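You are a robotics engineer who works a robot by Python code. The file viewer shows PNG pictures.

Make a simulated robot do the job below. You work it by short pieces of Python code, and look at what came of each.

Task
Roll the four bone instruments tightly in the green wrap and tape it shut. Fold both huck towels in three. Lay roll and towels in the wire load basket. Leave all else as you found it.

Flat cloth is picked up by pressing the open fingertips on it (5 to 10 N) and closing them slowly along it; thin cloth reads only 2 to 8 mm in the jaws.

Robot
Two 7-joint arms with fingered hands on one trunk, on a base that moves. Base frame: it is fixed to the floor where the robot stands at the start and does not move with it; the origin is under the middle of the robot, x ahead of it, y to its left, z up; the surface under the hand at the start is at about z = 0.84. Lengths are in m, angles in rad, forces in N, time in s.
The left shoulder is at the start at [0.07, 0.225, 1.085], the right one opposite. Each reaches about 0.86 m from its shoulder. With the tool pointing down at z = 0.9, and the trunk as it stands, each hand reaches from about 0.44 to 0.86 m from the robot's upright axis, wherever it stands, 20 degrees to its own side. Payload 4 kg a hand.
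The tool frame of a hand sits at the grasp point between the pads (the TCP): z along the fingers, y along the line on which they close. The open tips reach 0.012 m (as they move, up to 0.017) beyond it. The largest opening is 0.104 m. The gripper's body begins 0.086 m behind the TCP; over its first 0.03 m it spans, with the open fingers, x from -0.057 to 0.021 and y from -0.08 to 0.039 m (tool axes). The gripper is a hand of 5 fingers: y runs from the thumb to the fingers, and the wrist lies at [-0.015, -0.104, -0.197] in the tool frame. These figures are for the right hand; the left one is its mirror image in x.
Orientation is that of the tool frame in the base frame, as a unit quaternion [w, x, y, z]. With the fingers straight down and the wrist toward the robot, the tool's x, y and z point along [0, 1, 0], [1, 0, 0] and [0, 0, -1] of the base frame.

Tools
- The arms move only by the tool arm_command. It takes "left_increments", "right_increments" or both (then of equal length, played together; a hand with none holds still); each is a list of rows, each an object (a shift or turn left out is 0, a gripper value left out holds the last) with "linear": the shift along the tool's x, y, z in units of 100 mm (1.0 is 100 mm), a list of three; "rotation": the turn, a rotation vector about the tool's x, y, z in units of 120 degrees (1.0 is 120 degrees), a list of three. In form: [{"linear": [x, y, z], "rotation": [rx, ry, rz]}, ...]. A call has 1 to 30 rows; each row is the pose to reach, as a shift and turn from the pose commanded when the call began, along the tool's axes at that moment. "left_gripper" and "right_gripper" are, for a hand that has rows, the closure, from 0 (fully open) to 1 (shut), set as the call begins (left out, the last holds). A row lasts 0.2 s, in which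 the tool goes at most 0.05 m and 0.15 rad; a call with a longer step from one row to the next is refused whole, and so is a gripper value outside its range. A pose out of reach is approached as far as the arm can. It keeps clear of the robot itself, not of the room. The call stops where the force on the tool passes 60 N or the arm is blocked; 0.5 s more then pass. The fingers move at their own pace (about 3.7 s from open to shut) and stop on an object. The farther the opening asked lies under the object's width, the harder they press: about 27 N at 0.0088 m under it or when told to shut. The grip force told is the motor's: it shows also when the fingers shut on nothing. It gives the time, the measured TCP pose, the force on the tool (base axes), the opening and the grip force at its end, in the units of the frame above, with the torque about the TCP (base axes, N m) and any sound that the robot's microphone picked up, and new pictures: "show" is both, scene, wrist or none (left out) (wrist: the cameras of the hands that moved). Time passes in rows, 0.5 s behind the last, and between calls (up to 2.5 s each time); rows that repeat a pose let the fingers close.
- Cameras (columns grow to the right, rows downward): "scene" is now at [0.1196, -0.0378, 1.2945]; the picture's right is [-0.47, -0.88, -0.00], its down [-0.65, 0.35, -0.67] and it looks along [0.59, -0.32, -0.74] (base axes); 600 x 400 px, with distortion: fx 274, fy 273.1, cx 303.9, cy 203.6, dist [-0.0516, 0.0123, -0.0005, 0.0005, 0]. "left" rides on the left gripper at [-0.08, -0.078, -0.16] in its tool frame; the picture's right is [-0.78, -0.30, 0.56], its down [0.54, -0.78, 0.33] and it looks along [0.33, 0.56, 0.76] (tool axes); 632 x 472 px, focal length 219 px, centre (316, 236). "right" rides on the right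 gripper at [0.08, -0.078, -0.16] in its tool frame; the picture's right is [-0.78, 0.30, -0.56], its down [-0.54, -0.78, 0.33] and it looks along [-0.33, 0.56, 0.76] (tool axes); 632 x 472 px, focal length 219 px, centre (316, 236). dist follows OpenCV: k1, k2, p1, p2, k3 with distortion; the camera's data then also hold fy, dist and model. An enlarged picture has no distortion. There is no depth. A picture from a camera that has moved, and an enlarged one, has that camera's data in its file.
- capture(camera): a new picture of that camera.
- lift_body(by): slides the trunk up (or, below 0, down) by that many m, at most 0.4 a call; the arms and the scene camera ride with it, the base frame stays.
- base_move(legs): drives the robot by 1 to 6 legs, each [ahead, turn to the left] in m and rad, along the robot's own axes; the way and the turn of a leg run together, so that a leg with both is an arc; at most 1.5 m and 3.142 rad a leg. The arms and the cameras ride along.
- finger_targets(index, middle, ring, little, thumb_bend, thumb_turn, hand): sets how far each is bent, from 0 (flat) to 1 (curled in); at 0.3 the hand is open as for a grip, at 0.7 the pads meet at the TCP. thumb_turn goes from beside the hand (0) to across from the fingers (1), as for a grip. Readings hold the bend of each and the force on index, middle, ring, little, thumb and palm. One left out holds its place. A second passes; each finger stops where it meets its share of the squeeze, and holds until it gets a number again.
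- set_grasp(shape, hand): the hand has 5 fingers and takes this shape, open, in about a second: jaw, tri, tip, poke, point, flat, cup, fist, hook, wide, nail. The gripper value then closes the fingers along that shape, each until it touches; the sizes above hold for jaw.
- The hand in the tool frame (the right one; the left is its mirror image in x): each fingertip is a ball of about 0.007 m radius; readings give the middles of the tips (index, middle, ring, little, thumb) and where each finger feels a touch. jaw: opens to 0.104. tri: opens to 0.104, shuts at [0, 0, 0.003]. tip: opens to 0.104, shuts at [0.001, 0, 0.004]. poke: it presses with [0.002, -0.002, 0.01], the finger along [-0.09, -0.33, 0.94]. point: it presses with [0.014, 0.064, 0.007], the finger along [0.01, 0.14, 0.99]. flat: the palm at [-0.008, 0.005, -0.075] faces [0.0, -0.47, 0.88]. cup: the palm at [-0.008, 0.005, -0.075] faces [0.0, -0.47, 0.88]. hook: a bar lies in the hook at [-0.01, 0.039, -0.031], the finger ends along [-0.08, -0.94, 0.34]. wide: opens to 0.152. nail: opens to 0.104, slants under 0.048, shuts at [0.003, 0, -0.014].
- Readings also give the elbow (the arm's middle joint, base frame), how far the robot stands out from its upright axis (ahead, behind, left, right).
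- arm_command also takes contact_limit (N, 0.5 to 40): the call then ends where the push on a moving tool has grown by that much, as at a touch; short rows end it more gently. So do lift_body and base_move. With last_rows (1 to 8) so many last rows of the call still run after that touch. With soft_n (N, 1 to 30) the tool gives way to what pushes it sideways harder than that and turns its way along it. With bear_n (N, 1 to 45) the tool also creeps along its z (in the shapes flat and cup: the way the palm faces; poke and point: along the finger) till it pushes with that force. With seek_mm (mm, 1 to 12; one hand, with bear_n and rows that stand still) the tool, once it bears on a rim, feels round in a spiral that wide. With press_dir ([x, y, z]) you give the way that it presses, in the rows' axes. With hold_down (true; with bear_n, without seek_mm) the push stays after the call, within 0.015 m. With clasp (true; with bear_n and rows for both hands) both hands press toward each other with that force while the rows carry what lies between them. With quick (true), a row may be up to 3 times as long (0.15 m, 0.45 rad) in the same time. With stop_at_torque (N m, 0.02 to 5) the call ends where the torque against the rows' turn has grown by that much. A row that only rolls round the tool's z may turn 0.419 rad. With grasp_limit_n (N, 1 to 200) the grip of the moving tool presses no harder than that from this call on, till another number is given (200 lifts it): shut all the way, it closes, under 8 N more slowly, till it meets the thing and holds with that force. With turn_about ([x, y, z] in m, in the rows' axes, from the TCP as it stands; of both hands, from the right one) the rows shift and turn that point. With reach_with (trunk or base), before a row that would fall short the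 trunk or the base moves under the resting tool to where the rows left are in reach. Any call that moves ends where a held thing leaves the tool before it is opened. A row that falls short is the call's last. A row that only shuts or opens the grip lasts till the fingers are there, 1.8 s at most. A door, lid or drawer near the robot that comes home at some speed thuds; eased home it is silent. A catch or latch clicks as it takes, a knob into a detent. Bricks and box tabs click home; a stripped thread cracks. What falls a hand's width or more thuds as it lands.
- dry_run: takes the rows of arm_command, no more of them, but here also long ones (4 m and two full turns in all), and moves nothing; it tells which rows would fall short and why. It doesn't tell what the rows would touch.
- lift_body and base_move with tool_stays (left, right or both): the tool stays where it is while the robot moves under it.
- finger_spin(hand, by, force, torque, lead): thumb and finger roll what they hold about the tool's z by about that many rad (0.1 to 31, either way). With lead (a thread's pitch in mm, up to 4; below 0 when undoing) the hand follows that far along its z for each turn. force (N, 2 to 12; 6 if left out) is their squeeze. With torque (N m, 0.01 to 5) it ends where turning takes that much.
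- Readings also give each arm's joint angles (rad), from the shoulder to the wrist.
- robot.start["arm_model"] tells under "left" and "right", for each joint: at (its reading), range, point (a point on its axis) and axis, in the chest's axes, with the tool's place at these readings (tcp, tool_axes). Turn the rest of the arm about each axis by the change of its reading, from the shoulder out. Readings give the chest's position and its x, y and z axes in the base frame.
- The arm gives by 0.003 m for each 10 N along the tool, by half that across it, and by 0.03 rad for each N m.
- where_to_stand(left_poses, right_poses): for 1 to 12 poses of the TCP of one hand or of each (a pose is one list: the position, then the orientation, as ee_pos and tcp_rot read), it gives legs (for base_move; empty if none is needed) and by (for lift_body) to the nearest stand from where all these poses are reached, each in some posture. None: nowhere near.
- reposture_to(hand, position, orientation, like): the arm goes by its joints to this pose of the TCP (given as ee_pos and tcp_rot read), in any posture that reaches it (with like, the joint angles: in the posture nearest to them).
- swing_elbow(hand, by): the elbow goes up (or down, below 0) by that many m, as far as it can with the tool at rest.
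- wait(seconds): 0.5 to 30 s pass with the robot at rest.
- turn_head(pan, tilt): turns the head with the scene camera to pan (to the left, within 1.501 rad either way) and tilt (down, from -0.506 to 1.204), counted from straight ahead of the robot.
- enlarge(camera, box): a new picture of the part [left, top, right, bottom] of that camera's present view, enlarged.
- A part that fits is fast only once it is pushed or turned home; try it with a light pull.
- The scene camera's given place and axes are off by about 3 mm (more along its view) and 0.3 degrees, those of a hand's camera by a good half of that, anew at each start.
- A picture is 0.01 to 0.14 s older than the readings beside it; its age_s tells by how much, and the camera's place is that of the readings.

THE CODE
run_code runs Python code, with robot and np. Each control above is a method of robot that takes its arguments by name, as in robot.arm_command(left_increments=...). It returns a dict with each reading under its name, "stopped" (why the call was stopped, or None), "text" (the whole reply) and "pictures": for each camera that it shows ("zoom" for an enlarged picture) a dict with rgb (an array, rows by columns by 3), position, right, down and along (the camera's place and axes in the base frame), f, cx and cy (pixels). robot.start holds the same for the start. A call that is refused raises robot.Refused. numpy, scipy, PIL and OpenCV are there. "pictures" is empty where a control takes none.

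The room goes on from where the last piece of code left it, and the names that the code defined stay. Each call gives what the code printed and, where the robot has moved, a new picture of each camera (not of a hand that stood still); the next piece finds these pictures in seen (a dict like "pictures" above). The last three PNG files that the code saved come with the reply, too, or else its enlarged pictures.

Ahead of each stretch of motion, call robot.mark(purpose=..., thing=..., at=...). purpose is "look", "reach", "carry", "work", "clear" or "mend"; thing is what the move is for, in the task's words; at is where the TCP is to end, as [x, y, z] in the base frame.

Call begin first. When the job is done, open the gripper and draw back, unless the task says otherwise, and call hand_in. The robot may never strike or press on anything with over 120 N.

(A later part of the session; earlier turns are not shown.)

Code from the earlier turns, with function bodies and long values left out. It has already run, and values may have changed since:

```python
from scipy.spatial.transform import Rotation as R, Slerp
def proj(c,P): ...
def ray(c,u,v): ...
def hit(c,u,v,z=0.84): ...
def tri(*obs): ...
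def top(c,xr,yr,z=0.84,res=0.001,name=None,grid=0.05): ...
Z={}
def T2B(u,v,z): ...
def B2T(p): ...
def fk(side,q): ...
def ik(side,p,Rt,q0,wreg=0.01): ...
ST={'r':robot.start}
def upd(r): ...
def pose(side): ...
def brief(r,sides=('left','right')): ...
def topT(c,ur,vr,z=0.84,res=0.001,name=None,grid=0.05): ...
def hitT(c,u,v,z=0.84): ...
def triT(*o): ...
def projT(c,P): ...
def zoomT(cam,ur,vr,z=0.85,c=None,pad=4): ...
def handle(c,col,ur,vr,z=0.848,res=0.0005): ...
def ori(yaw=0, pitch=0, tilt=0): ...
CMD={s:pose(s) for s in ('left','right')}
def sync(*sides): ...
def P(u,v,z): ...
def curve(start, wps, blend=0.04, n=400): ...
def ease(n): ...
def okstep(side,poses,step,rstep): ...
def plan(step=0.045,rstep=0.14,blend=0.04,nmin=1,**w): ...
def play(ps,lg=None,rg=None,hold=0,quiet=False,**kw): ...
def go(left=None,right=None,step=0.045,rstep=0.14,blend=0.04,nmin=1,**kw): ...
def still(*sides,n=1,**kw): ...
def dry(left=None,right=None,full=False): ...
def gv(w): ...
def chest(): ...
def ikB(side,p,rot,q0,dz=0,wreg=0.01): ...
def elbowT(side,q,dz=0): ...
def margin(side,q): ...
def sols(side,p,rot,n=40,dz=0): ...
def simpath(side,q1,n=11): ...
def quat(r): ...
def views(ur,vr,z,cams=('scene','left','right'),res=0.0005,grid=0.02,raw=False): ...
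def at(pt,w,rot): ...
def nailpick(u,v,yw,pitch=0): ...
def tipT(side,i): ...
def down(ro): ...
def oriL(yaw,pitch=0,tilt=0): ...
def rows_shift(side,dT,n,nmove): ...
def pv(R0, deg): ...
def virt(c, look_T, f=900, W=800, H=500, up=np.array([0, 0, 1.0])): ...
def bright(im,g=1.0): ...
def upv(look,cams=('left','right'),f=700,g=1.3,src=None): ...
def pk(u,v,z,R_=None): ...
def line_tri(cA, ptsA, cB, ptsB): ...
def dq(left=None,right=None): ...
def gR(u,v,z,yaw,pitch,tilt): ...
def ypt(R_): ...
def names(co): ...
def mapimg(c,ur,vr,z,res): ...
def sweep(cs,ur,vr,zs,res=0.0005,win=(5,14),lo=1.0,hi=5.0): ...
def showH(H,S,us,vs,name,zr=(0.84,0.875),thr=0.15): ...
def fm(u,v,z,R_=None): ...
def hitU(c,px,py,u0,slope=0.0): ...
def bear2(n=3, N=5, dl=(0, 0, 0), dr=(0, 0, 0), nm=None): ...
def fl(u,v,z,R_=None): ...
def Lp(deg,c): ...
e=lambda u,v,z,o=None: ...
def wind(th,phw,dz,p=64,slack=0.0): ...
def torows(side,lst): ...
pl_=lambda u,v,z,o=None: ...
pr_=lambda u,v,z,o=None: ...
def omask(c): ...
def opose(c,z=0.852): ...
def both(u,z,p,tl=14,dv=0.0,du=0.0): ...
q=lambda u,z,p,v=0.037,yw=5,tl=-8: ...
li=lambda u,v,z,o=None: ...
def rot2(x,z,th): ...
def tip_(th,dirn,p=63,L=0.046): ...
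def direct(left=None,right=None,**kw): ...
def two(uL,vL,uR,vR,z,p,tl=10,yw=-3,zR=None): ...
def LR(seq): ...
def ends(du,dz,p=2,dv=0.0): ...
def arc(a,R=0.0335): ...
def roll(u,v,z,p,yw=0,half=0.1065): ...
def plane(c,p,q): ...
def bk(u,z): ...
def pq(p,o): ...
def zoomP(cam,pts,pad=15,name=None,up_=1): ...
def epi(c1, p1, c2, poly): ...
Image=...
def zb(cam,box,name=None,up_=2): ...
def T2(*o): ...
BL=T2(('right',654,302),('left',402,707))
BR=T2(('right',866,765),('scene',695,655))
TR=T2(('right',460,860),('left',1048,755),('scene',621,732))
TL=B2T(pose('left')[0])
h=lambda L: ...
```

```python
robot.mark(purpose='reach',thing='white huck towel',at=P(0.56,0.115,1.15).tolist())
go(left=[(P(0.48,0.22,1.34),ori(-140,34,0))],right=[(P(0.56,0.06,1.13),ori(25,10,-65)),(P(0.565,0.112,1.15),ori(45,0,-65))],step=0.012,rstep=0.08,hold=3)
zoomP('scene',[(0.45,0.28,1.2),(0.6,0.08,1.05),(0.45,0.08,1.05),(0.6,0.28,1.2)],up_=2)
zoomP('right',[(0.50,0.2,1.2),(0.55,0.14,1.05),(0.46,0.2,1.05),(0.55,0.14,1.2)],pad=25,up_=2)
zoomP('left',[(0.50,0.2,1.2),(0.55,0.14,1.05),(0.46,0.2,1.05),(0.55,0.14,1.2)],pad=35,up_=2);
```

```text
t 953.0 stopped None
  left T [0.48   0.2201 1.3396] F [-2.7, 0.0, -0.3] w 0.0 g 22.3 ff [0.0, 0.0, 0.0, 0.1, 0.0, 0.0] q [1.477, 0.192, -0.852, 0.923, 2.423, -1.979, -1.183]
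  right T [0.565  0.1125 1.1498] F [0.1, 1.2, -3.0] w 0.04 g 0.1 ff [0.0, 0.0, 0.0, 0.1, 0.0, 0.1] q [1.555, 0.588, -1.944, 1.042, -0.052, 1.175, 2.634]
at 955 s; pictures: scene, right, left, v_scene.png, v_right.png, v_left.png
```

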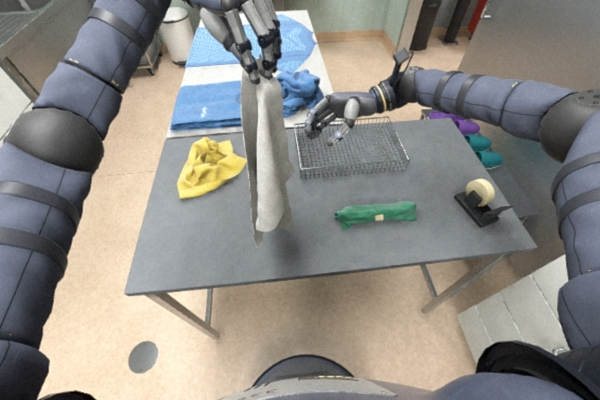

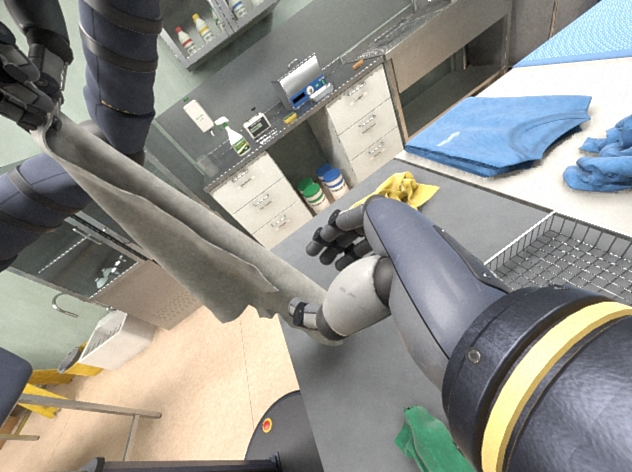

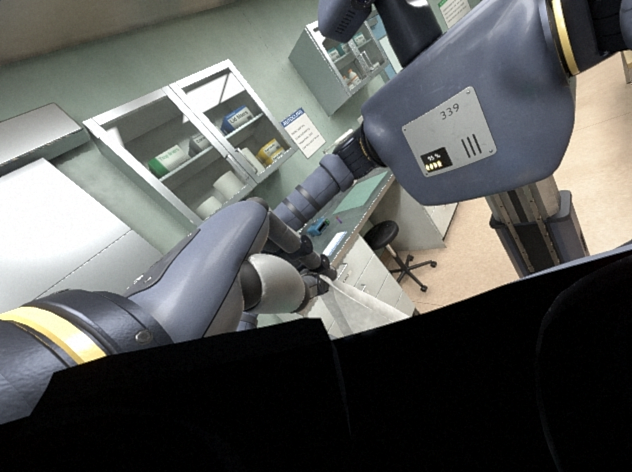

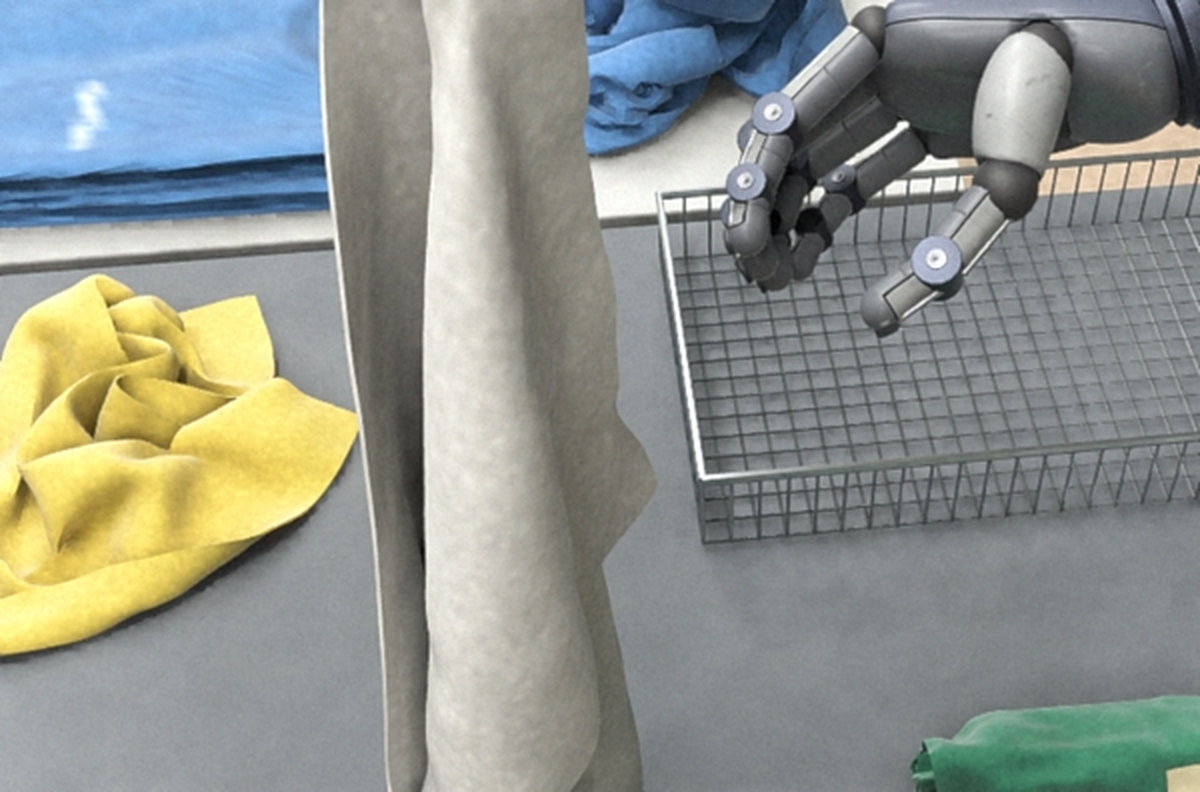

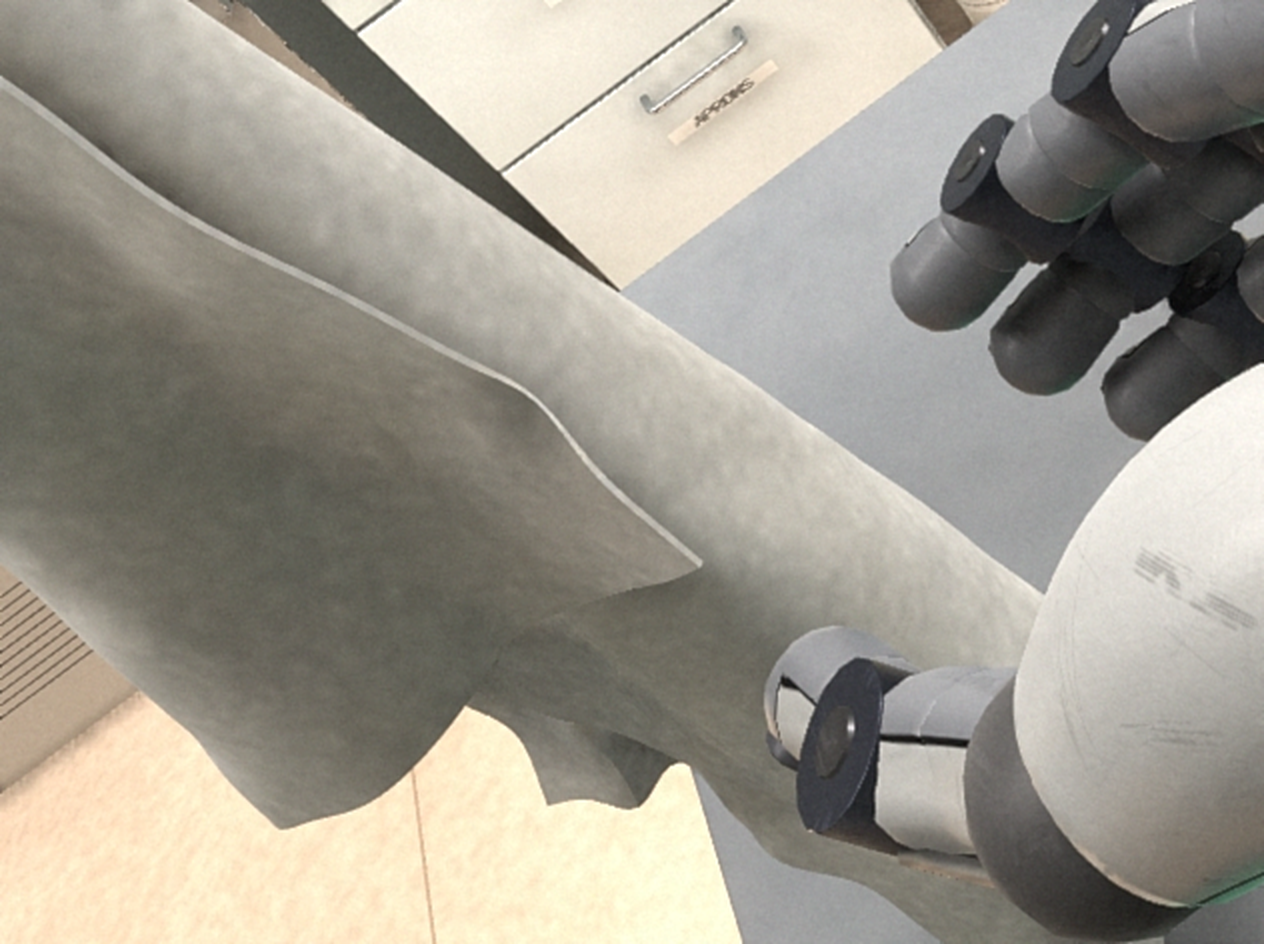

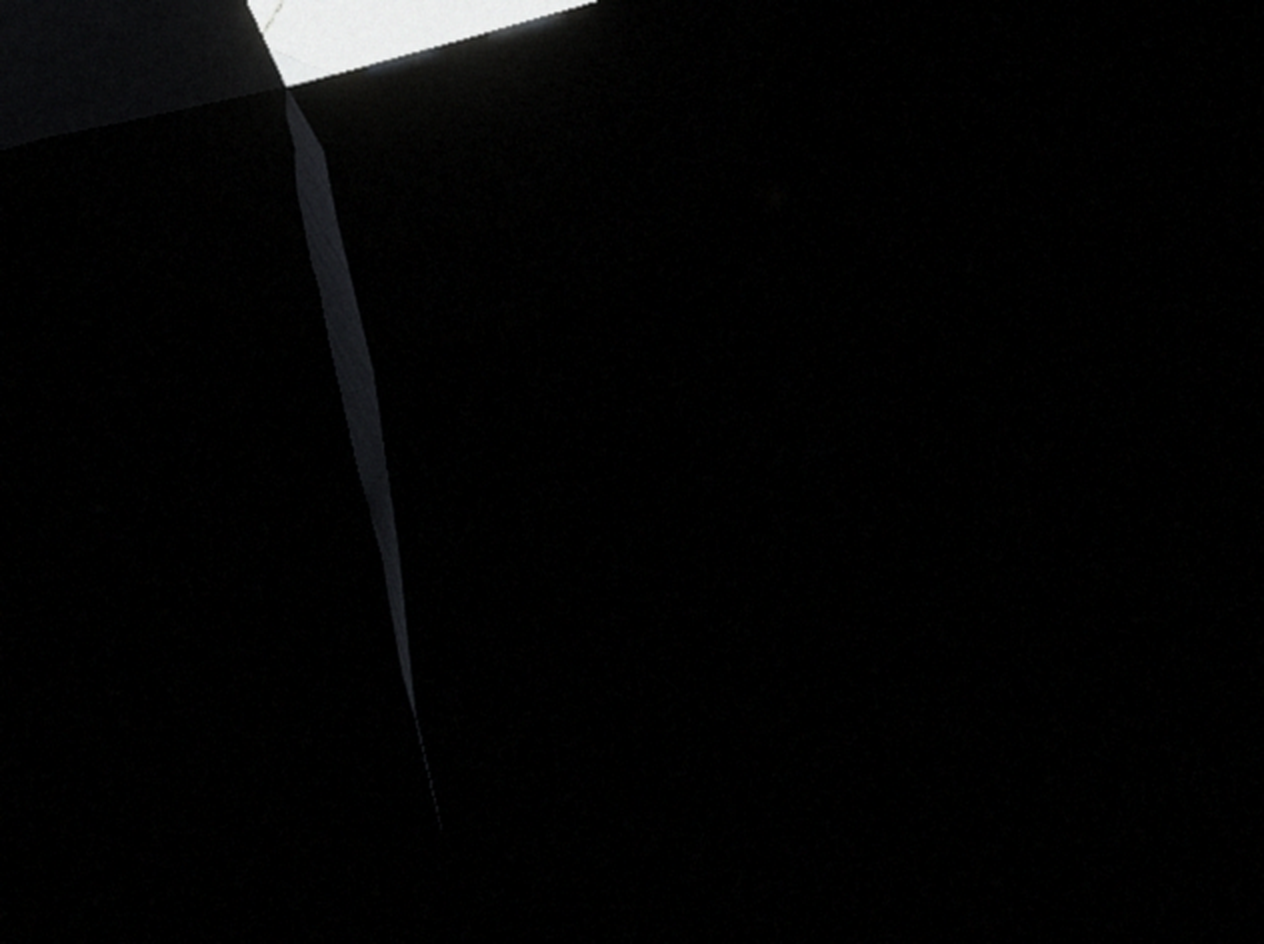

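```python
BL=T2(('right',703,565),('scene',656,484)); print('BL',BL)
for p in [(530,393),(400,325),(200,225)]:
    print('short',epi(Z['right'],(p[0]/2,p[1]/2),Z['scene'],h([(656,484),(640,440),(615,412),(617,330),(600,240),(586,150),(584,50)])))
for p in [(620,593),(560,612)]:
    print('long',epi(Z['right'],(p[0]/2,p[1]/2),Z['scene'],h([(656,484),(648,505),(603,562),(570,600)])))
for p in [(750,377),(900,485)]:
    print('back',epi(Z['right'],(p[0]/2,p[1]/2),Z['scene'],h([(560,300),(603,562),(622,640),(643,780)])))
print([tipT('right',i) for i in (0,1,4)])
```

```text
BL (array([0.515 , 0.1731, 1.1022]), array([0.0015, 0.0015]))
short (array([0.5156, 0.1835, 1.1462]), np.float64(0.0), array([307.8, 193.7]))
short (array([0.5109, 0.1824, 1.1705]), np.float64(0.0001), array([308.375, 170.125]))
short (array([0.5031, 0.1841, 1.2007]), np.float64(0.0001), array([303.825, 140.25 ]))
long (array([0.5032, 0.1739, 1.1094]), np.float64(0.0), array([326.4, 246.2]))
long (array([0.4853, 0.1925, 1.0973]), np.float64(0.0), array([301.5, 281. ]))
back (array([0.5389, 0.1961, 1.1113]), np.float64(0.0004), array([289.675, 208.95 ]))
back (array([0.5457, 0.194 , 1.0701]), np.float64(0.0004), array([295.05, 241.7 ]))
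[array([0.5792, 0.1362, 1.1535]), array([0.5845, 0.1314, 1.138 ]), array([0.5444, 0.0941, 1.1486])]
at 955 s; pictures: none, as the robot has not moved
```

```python
robot.mark(purpose='reach',thing='white huck towel',at=P(0.504,0.182,1.119).tolist())
o=ori(48,0,-65)
go(right=[(P(0.535,0.150,1.132),o),(P(0.504,0.182,1.119),o)],step=0.011,rg=gv(0.022),hold=1)
zoomP('scene',[(0.47,0.25,1.18),(0.56,0.12,1.07),(0.47,0.12,1.07),(0.56,0.25,1.18)],up_=2)
zb('right',[250,220,390,340]);
```

```text
t 957.6 stopped None
  right T [0.5041 0.1821 1.1188] F [0.2, 1.7, 0.1] w 0.0224 g 0.0 ff [0.0, 0.1, 0.1, 0.0, 0.0, 0.1] q [1.527, 0.593, -1.951, 1.339, -0.079, 0.915, 2.62]
at 959 s; pictures: scene, right, v_scene.png, v_right.png
```

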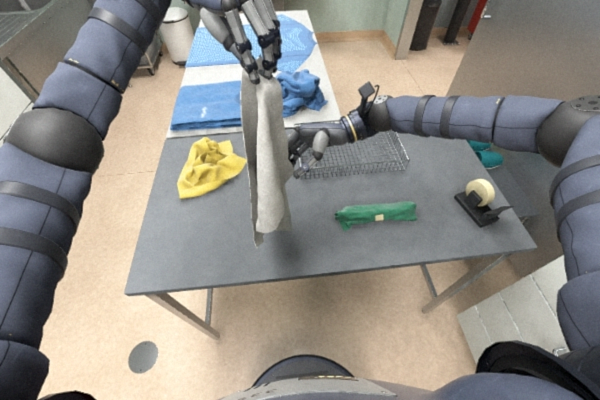

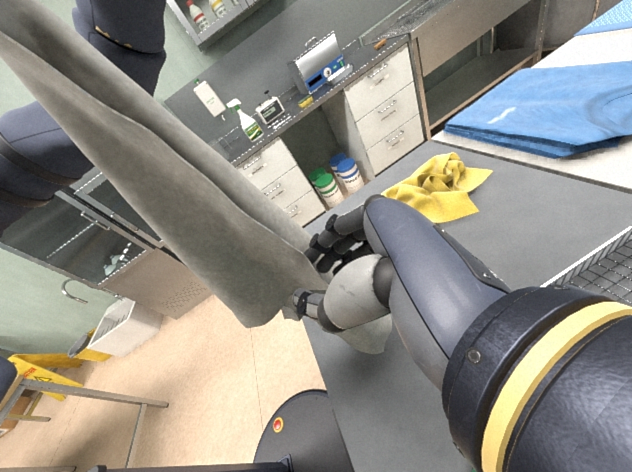

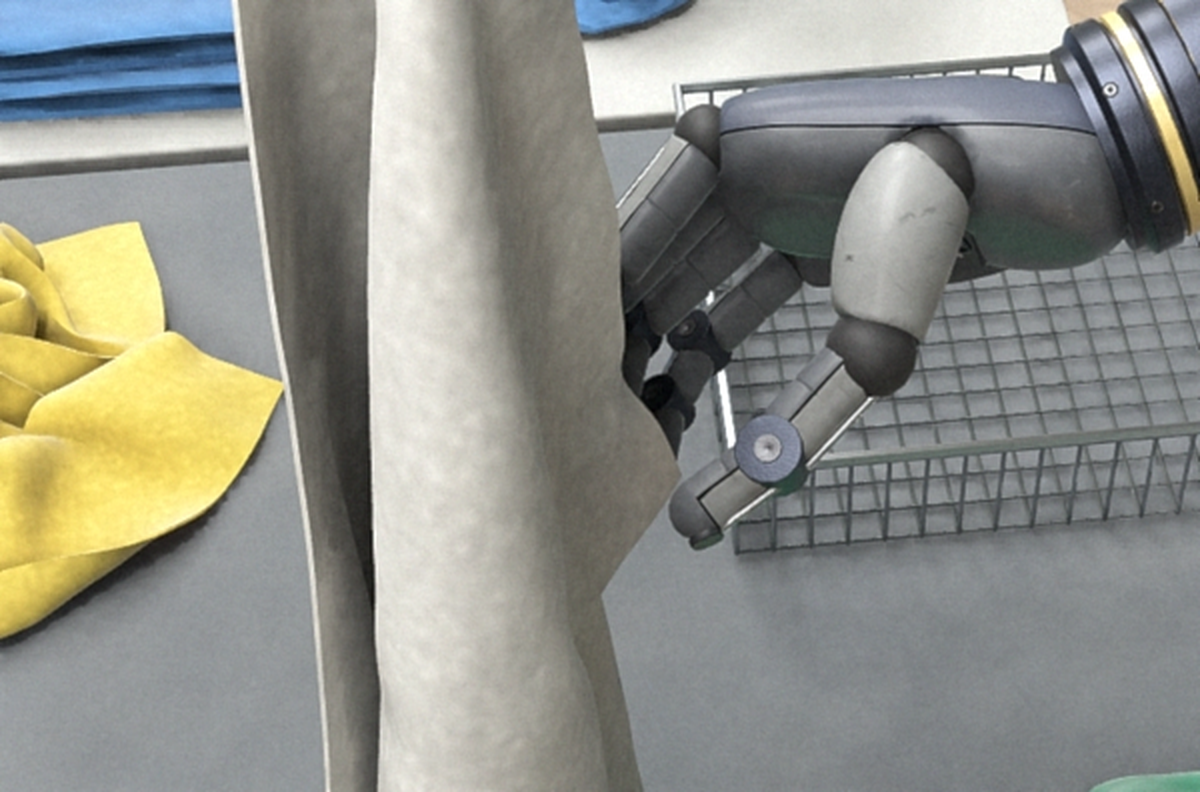

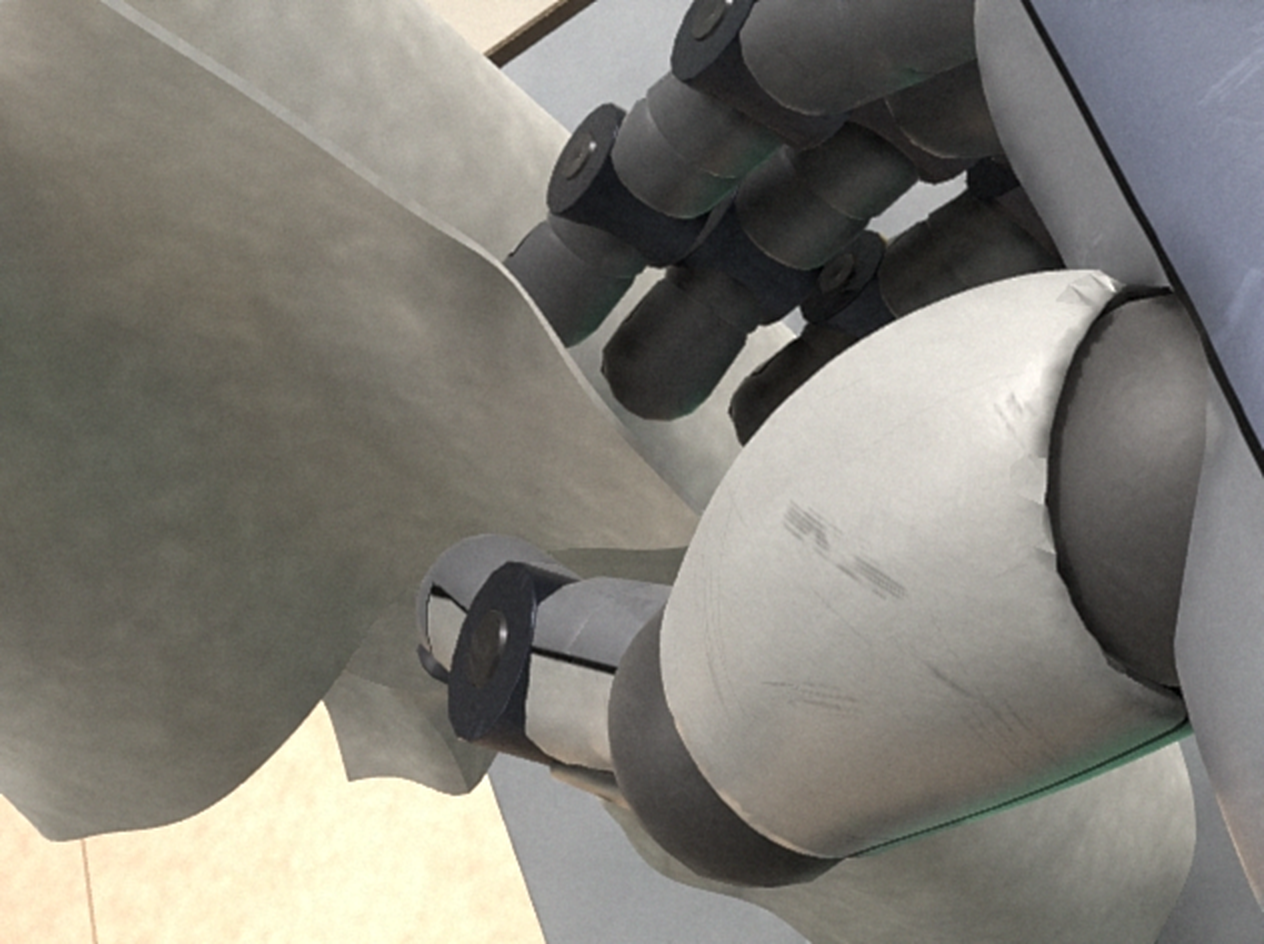

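```python
robot.mark(purpose='reach',thing='white huck towel',at=P(0.502,0.184,1.118).tolist())
direct(right=[(P(0.502,0.184,1.118),o)]*7,rg=1.0,grasp_limit_n=22)
zb('right',[250,220,390,340]);
```

```text
t 960.8 stopped None
  left T [0.48   0.2201 1.3395] F [-2.6, 0.1, -0.4] w 0.0 g 22.3 ff [0.0, 0.0, 0.1, 0.0, 0.1, 0.0] q [1.477, 0.192, -0.852, 0.923, 2.423, -1.979, -1.183]
  right T [0.5021 0.1842 1.1184] F [1.5, 1.1, 0.5] w 0.0 g 21.7 ff [0.0, 0.0, 0.1, 0.1, 0.1, 0.1] q [1.527, 0.595, -1.951, 1.347, -0.08, 0.904, 2.62]
at 961 s; pictures: scene, right, v_right.png
```

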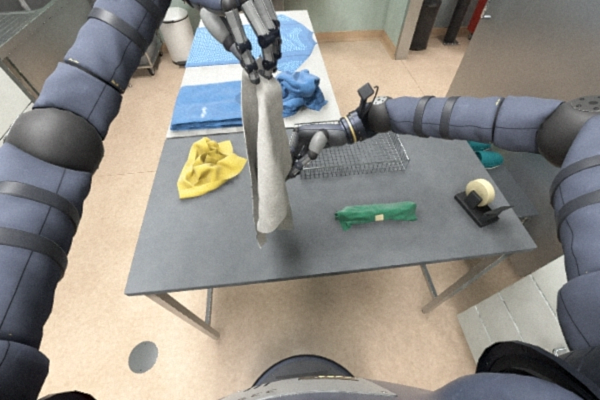

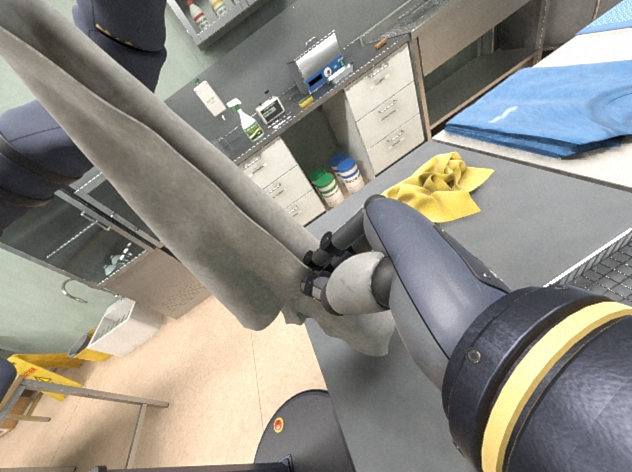

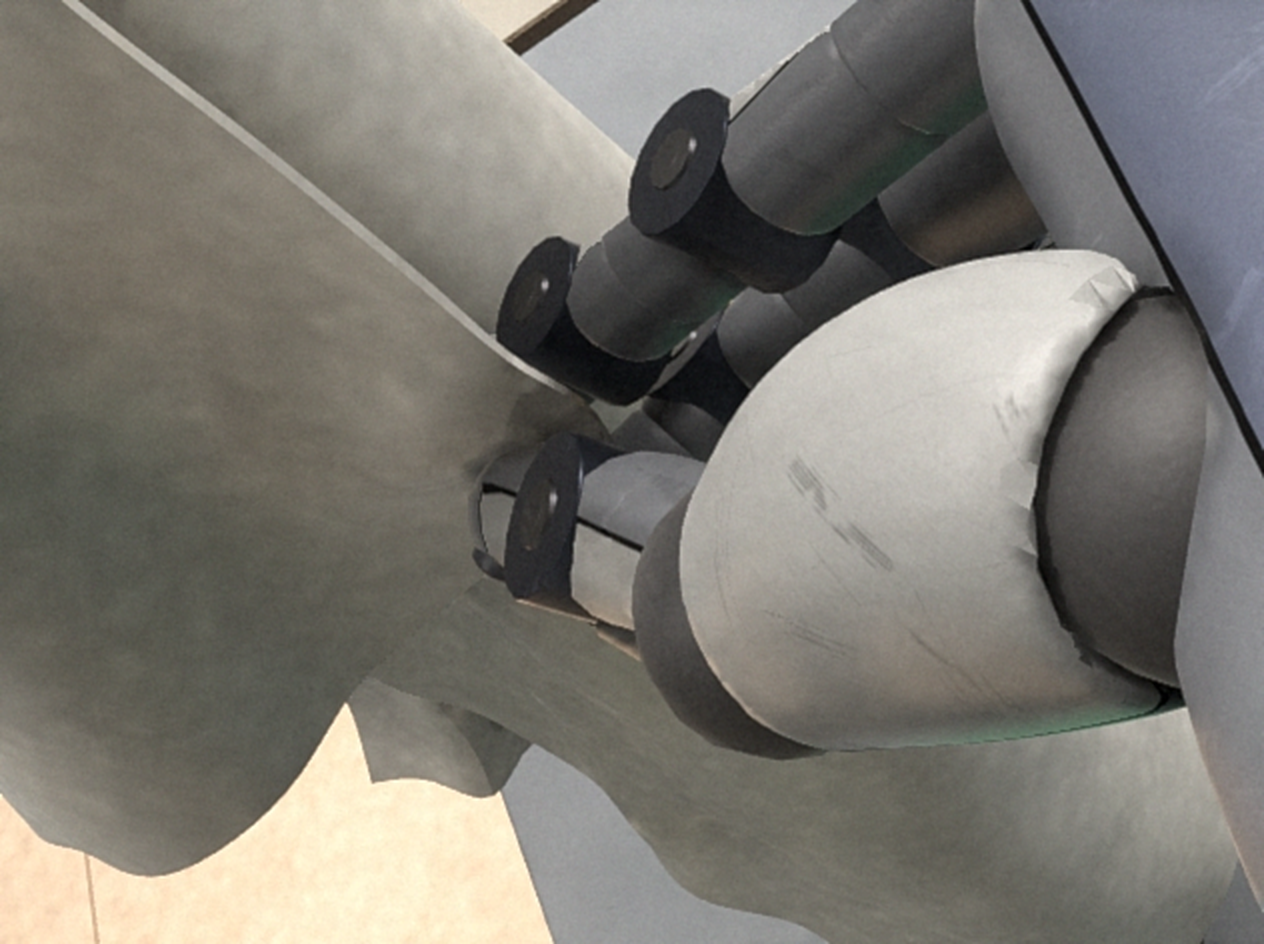

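```python
def WL(u,z,yl,pl,pr,vc=0.265,hw=0.110,tl=-5):
    return (P(u,vc+hw,z),ori(yl,pl,0)),(P(u,vc-hw,z),ori(0,pr,tl))
sw=[((P(0.52,0.29,1.335),ori(-125,38,0)),(P(0.55,0.155,1.175),ori(30,5,-45))),
    ((P(0.59,0.35,1.31),ori(-105,42,0)),(P(0.61,0.145,1.25),ori(12,10,-20))),
    WL(0.67,1.27,-80,45,15)]
for a,b in sw: print(np.linalg.norm(a[0]-b[0]))
print(dq(**LR(sw)))
ld=[WL(0.675,1.215,-80,45,15),WL(0.53,1.10,-90,45,15),WL(0.39,0.965,-95,45,5),WL(0.45,0.92,-90,48,-25),WL(0.518,0.86,-90,50,-45)]
print(dq(**LR(sw+ld)))
print(robot.where_to_stand(left_poses=[pq(*a) for a,b in ld],right_poses=[pq(*b) for a,b in ld])['text'][:300])
```

```text
0.21148285982556592
0.2145343795292493
0.21999999999999997
right hand would fall short: row 8, 9, 10, 11, 12 (row 8: joint 3, 7 at its end (1 is at the shoulder); short by 0.022 m and 0.14 rad; another posture of the arm reaches the last pose; with reach_with the robot looks for a place from which the rows are in reac
left hand would fall short: row 30 (row 30: the arm is stretched; short by 0.007 m and 0.0 rad; the last pose is in reach with the trunk moved by -0.1 m; with reach_with the robot looks for a place from which the rows are in reach)
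legs: [[0.0, -0.785], [0.1061, 0.0], [0.0, 0.785]]
by: -0.2
at 962 s; pictures: scene
```

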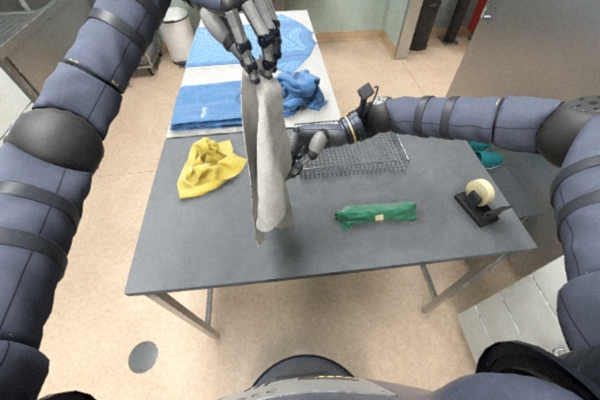

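```python
for pr in (30,42):
    sw=[((P(0.52,0.29,1.345),ori(-125,38,0)),(P(0.55,0.155,1.185),ori(30,pr*0.3,-45))),
    ((P(0.59,0.35,1.335),ori(-105,42,0)),(P(0.61,0.145,1.275),ori(12,pr*0.7,-20))),
    WL(0.66,1.325,-80,45,pr)]
    print(pr,dq(**LR(sw)))
```

```text
30 every row is in reach
42 every row is in reach
at 962 s; pictures: scene
```

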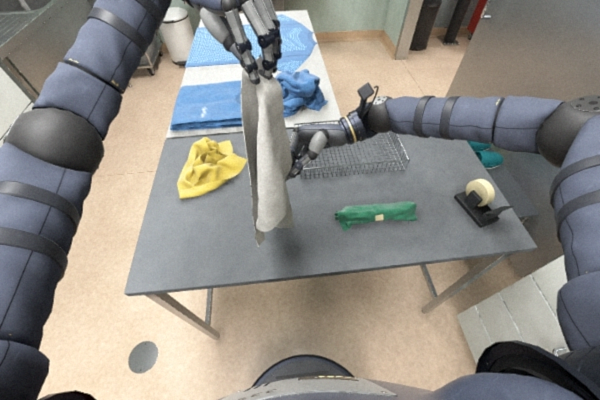

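```python
from scipy.spatial.transform import Slerp
def pair(to,n,start=None,ez=True):
    # both hands from the commanded poses to 'to', keeping the spacing smooth
    (a0,ra0),(b0,rb0)=start or (CMD['left'],CMD['right']); (a1,ra1),(b1,rb1)=to
    d0,d1=a0-b0,a1-b1; l0,l1=np.linalg.norm(d0),np.linalg.norm(d1)
    ax=np.cross(d0/l0,d1/l1); an=np.arctan2(np.linalg.norm(ax),d0@d1/l0/l1); ax=ax/max(np.linalg.norm(ax),1e-9)
    sa=Slerp([0,1],R.concatenate([ra0,ra1])); sb=Slerp([0,1],R.concatenate([rb0,rb1])); out=[]
    for k in range(1,n+1):
        t=k/n; t=(0.5*t+0.5*(3*t*t-2*t**3)) if ez else t
        m=(a0+b0)/2*(1-t)+(a1+b1)/2*t; d=R.from_rotvec(ax*an*t).apply(d0/l0)*(l0*(1-t)+l1*t)
        out.append(((m+d/2,sa(t)),(m-d/2,sb(t))))
    return out
sw=pair(WL(0.66,1.325,-80,45,32),16)
print(dq(**LR(sw)))
robot.mark(purpose='carry',thing='white huck towel',at=P(0.66,0.265,1.325).tolist())
if 'every' in dq(**LR(sw)): direct(**LR(sw))
```

```text
right hand would fall short: row 8 (row 8: joint 3, 7 at its end (1 is at the shoulder); short by 0.011 m and 0.087 rad; another posture of the arm reaches the last pose; with reach_with the robot looks for a place from which the rows are in reach)
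at 962 s; pictures: scene
```

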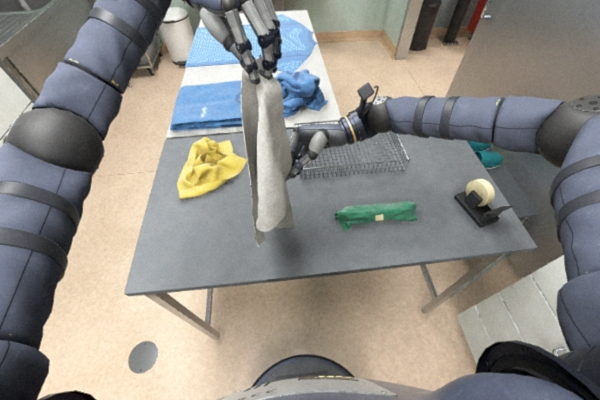

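```python
for pr in (38,45,52):
    sw=pair(WL(0.66,1.325,-80,45,pr),16); d=dq(**LR(sw)); print(pr,d)
    if 'every' in d:
        direct(**LR(sw)); break
```

```text
38 every row is in reach
t 966.6 stopped None
  left T [0.6596 0.3753 1.3269] F [-0.7, 0.7, 0.4] w 0.0 g 22.5 ff [0.0, 0.1, 0.1, 0.0, 0.0, 0.1] q [1.347, 0.6, -0.726, 0.904, 2.264, -1.377, -1.129]
  right T [0.6611 0.1539 1.3241] F [-2.5, 0.6, -2.3] w 0.0 g 22.3 ff [0.0, 0.0, 0.1, 0.0, 0.1, 0.1] q [2.428, 0.237, -2.409, 1.803, 0.679, -0.829, 2.161]
at 967 s; pictures: scene, right, left
```

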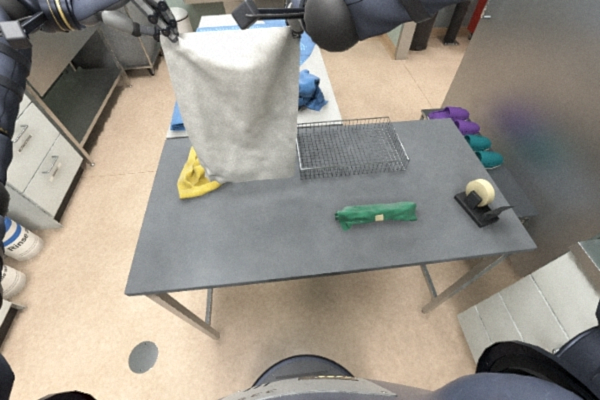

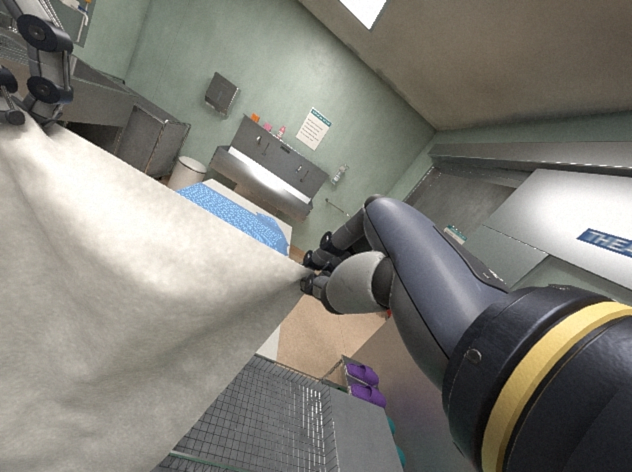

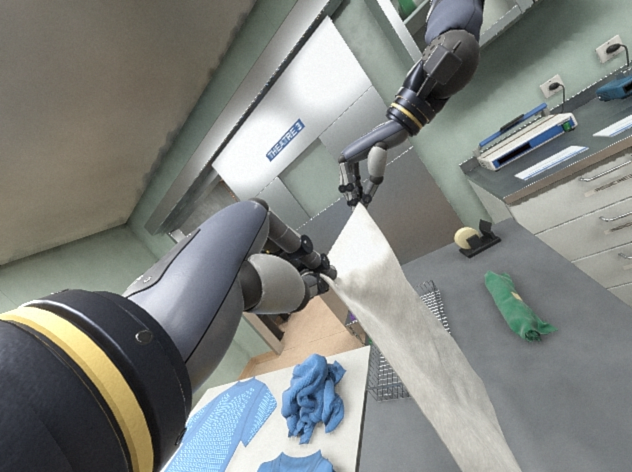

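```python
zb('scene',[140,10,340,200]); zb('left',[300,180,632,472]);
print(ST['r'].get('right_elbow'),[k for k in ST['r'].keys()])
```

```text
[0.252, -0.16, 1.565] ['stopped', 'text', 'time', 'left_ee_pos', 'left_tcp_rot', 'left_contact_force', 'left_moment', 'left_grip_width', 'left_gripper_force', 'left_shape', 'left_bend', 'left_finger forces', 'left_fingertips', 'left_joint angles', 'left_elbow', 'right_ee_pos', 'right_tcp_rot', 'right_contact_force', 'right_moment', 'right_grip_width', 'right_gripper_force', 'right_shape', 'right_bend', 'right_finger forces', 'right_fingertips', 'right_joint angles', 'right_elbow', "left joints allow a turn about the tool's z of", "right joints allow a turn about the tool's z of", 'trunk travel left (down, up)', 'robot x, y, heading', 'stands out', 'chest position', 'chest axes', 'head pan, tilt', 'pictures']
at 968 s; pictures: v_scene.png, v_left.png
```

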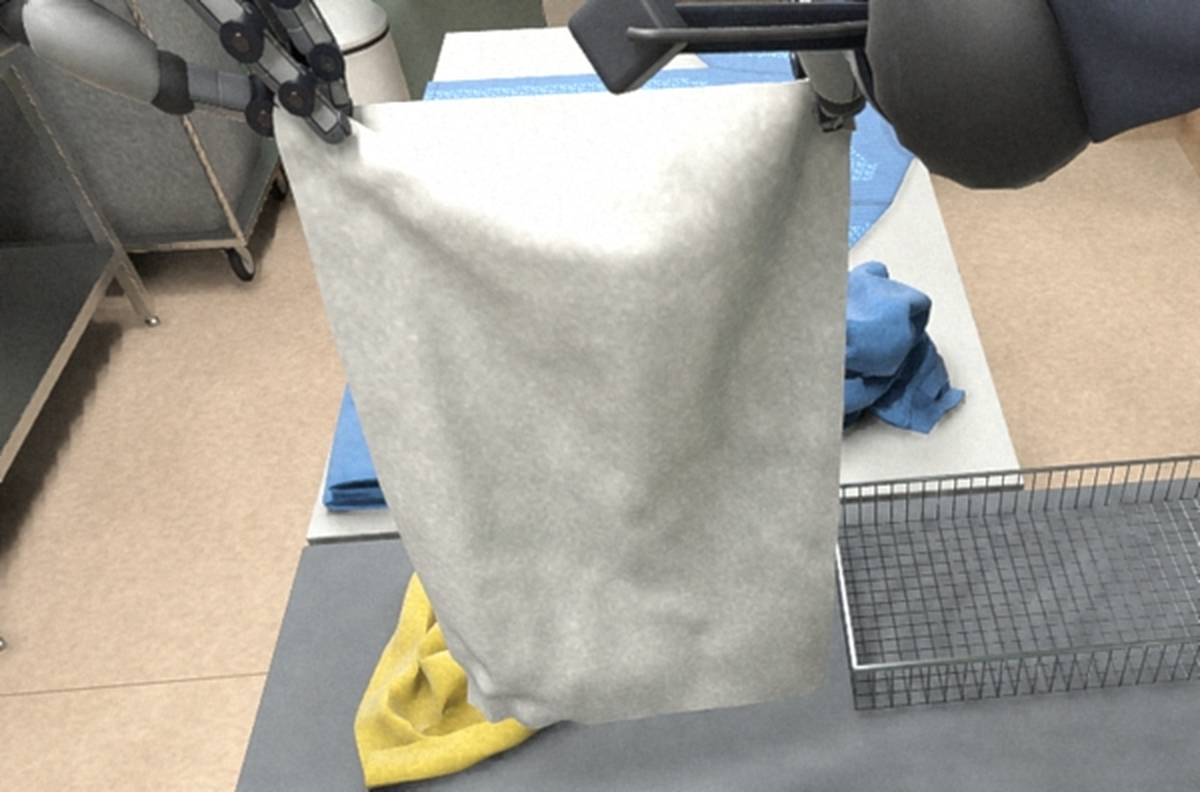

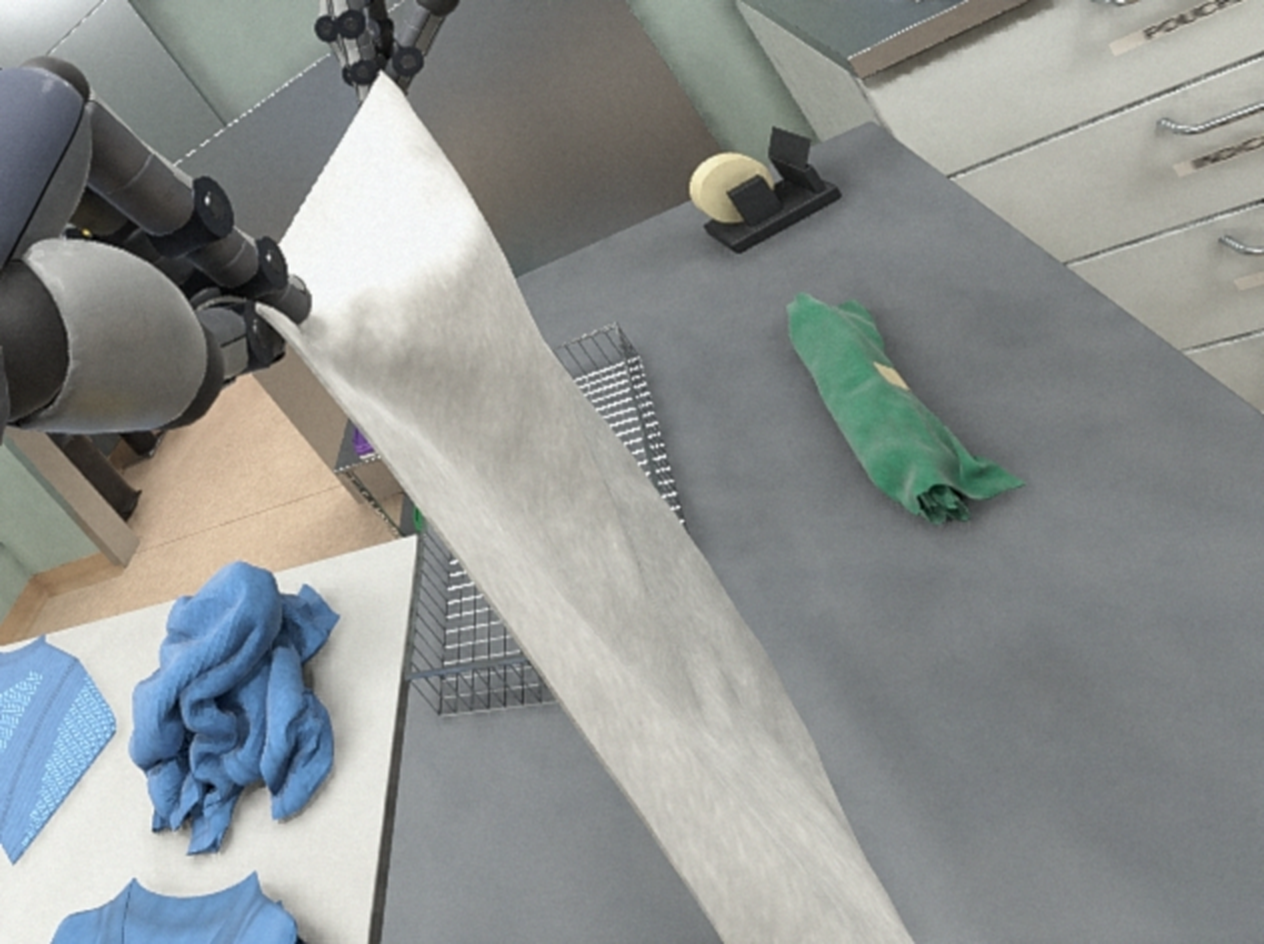

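```python
for p in [(822,692),(540,727),(470,690)]: print(hitT(Z['scene'],p[0]/2,p[1]/2,0.943))
robot.mark(purpose='carry',thing='white huck towel',at=P(0.66,0.265,1.235).tolist())
r=upd(robot.lift_body(by=-0.09)); sync(); brief(r); print(r['trunk travel left (down, up)'])
ld=[WL(0.665,1.212,-80,45,36),WL(0.61,1.19,-82,45,33),WL(0.50,1.085,-88,45,25),WL(0.39,0.972,-92,45,10),WL(0.45,0.92,-90,48,-25),WL(0.518,0.86,-90,50,-45)]
print(dq(**LR(ld)))
```

```text
[0.6409 0.168  0.943 ]
[0.6308 0.3662 0.943 ]
[0.6713 0.418  0.943 ]
t 969.7 stopped None
  left T [0.6591 0.375  1.2378] F [-3.0, 0.7, -1.1] w 0.0 g 22.1 ff [0.0, 0.0, 0.0, 0.0, 0.0, 0.0] q [1.347, 0.597, -0.721, 0.902, 2.258, -1.381, -1.127]
  right T [0.6606 0.1541 1.2348] F [-1.8, 0.3, -1.3] w 0.0 g 21.4 ff [0.0, 0.1, 0.1, 0.1, 0.1, 0.1] q [2.426, 0.237, -2.407, 1.803, 0.681, -0.831, 2.159]
[-0.734, 0.206]
every row is in reach
at 970 s; pictures: scene, right, left
```

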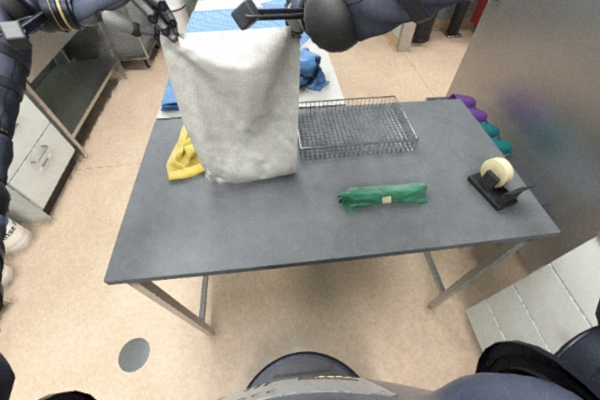

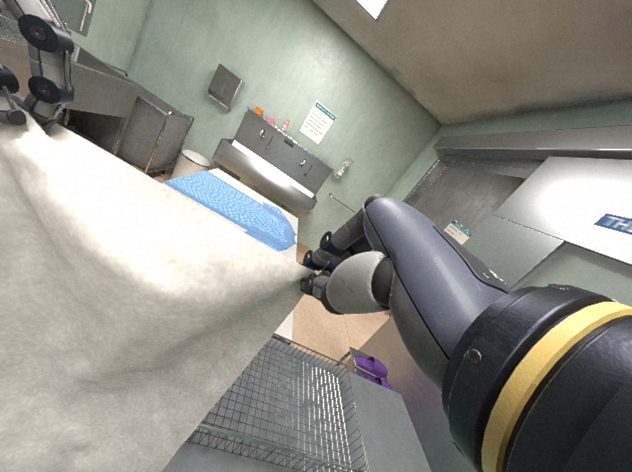

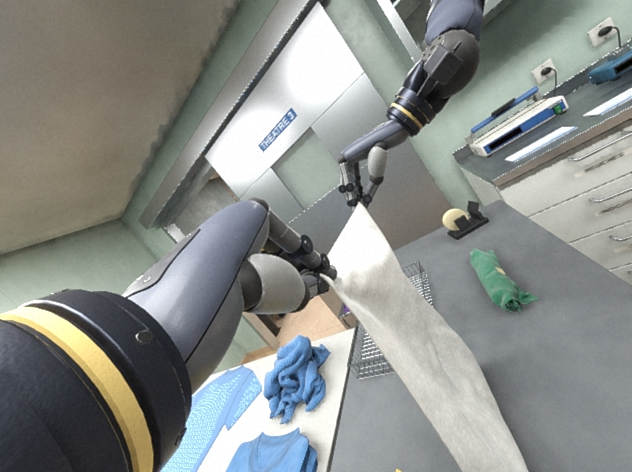

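```python
zb('scene',[160,110,320,210]);
for p in [(205,177),(222,183),(260,180),(297,172)]: print(hitT(seen['scene'],*p,0.85))
```

```text
[0.6666 0.4198 0.85  ]
[0.638  0.3693 0.85  ]
[0.6367 0.262  0.85  ]
[0.6551 0.1546 0.85  ]
at 971 s; pictures: v_scene.png
```

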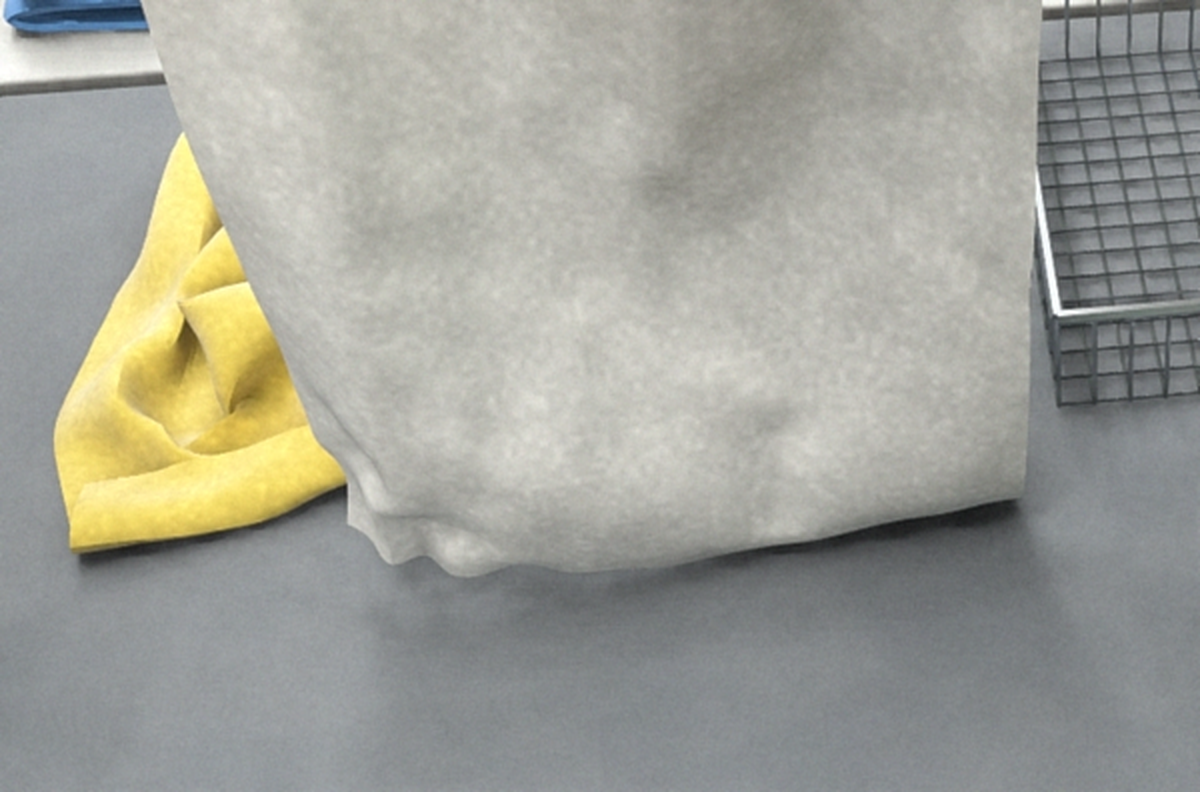

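```python
ld=[WL(0.62,1.208,-82,45,34),WL(0.52,1.112,-87,45,26),WL(0.42,1.012,-92,45,12)]
robot.mark(purpose='work',thing='white huck towel',at=P(0.42,0.265,1.012).tolist())
go(**LR(ld),step=0.022)
```

```text
t 974.6 stopped None
  left T [0.419  0.3738 1.0125] F [-4.0, -0.6, 2.1] w 0.0 g 21.2 ff [0.0, 0.0, 0.0, 0.0, 0.0, 0.1] q [0.384, 1.038, -0.531, 1.777, 2.485, -1.152, -1.485]
  right T [0.4192 0.1555 1.0117] F [0.4, -1.2, 0.3] w 0.0 g 22.3 ff [0.0, 0.1, 0.0, 0.0, 0.0, 0.0] q [2.037, 0.312, -2.229, 2.421, 0.677, -1.347, 2.368]
at 975 s; pictures: scene, right, left
```

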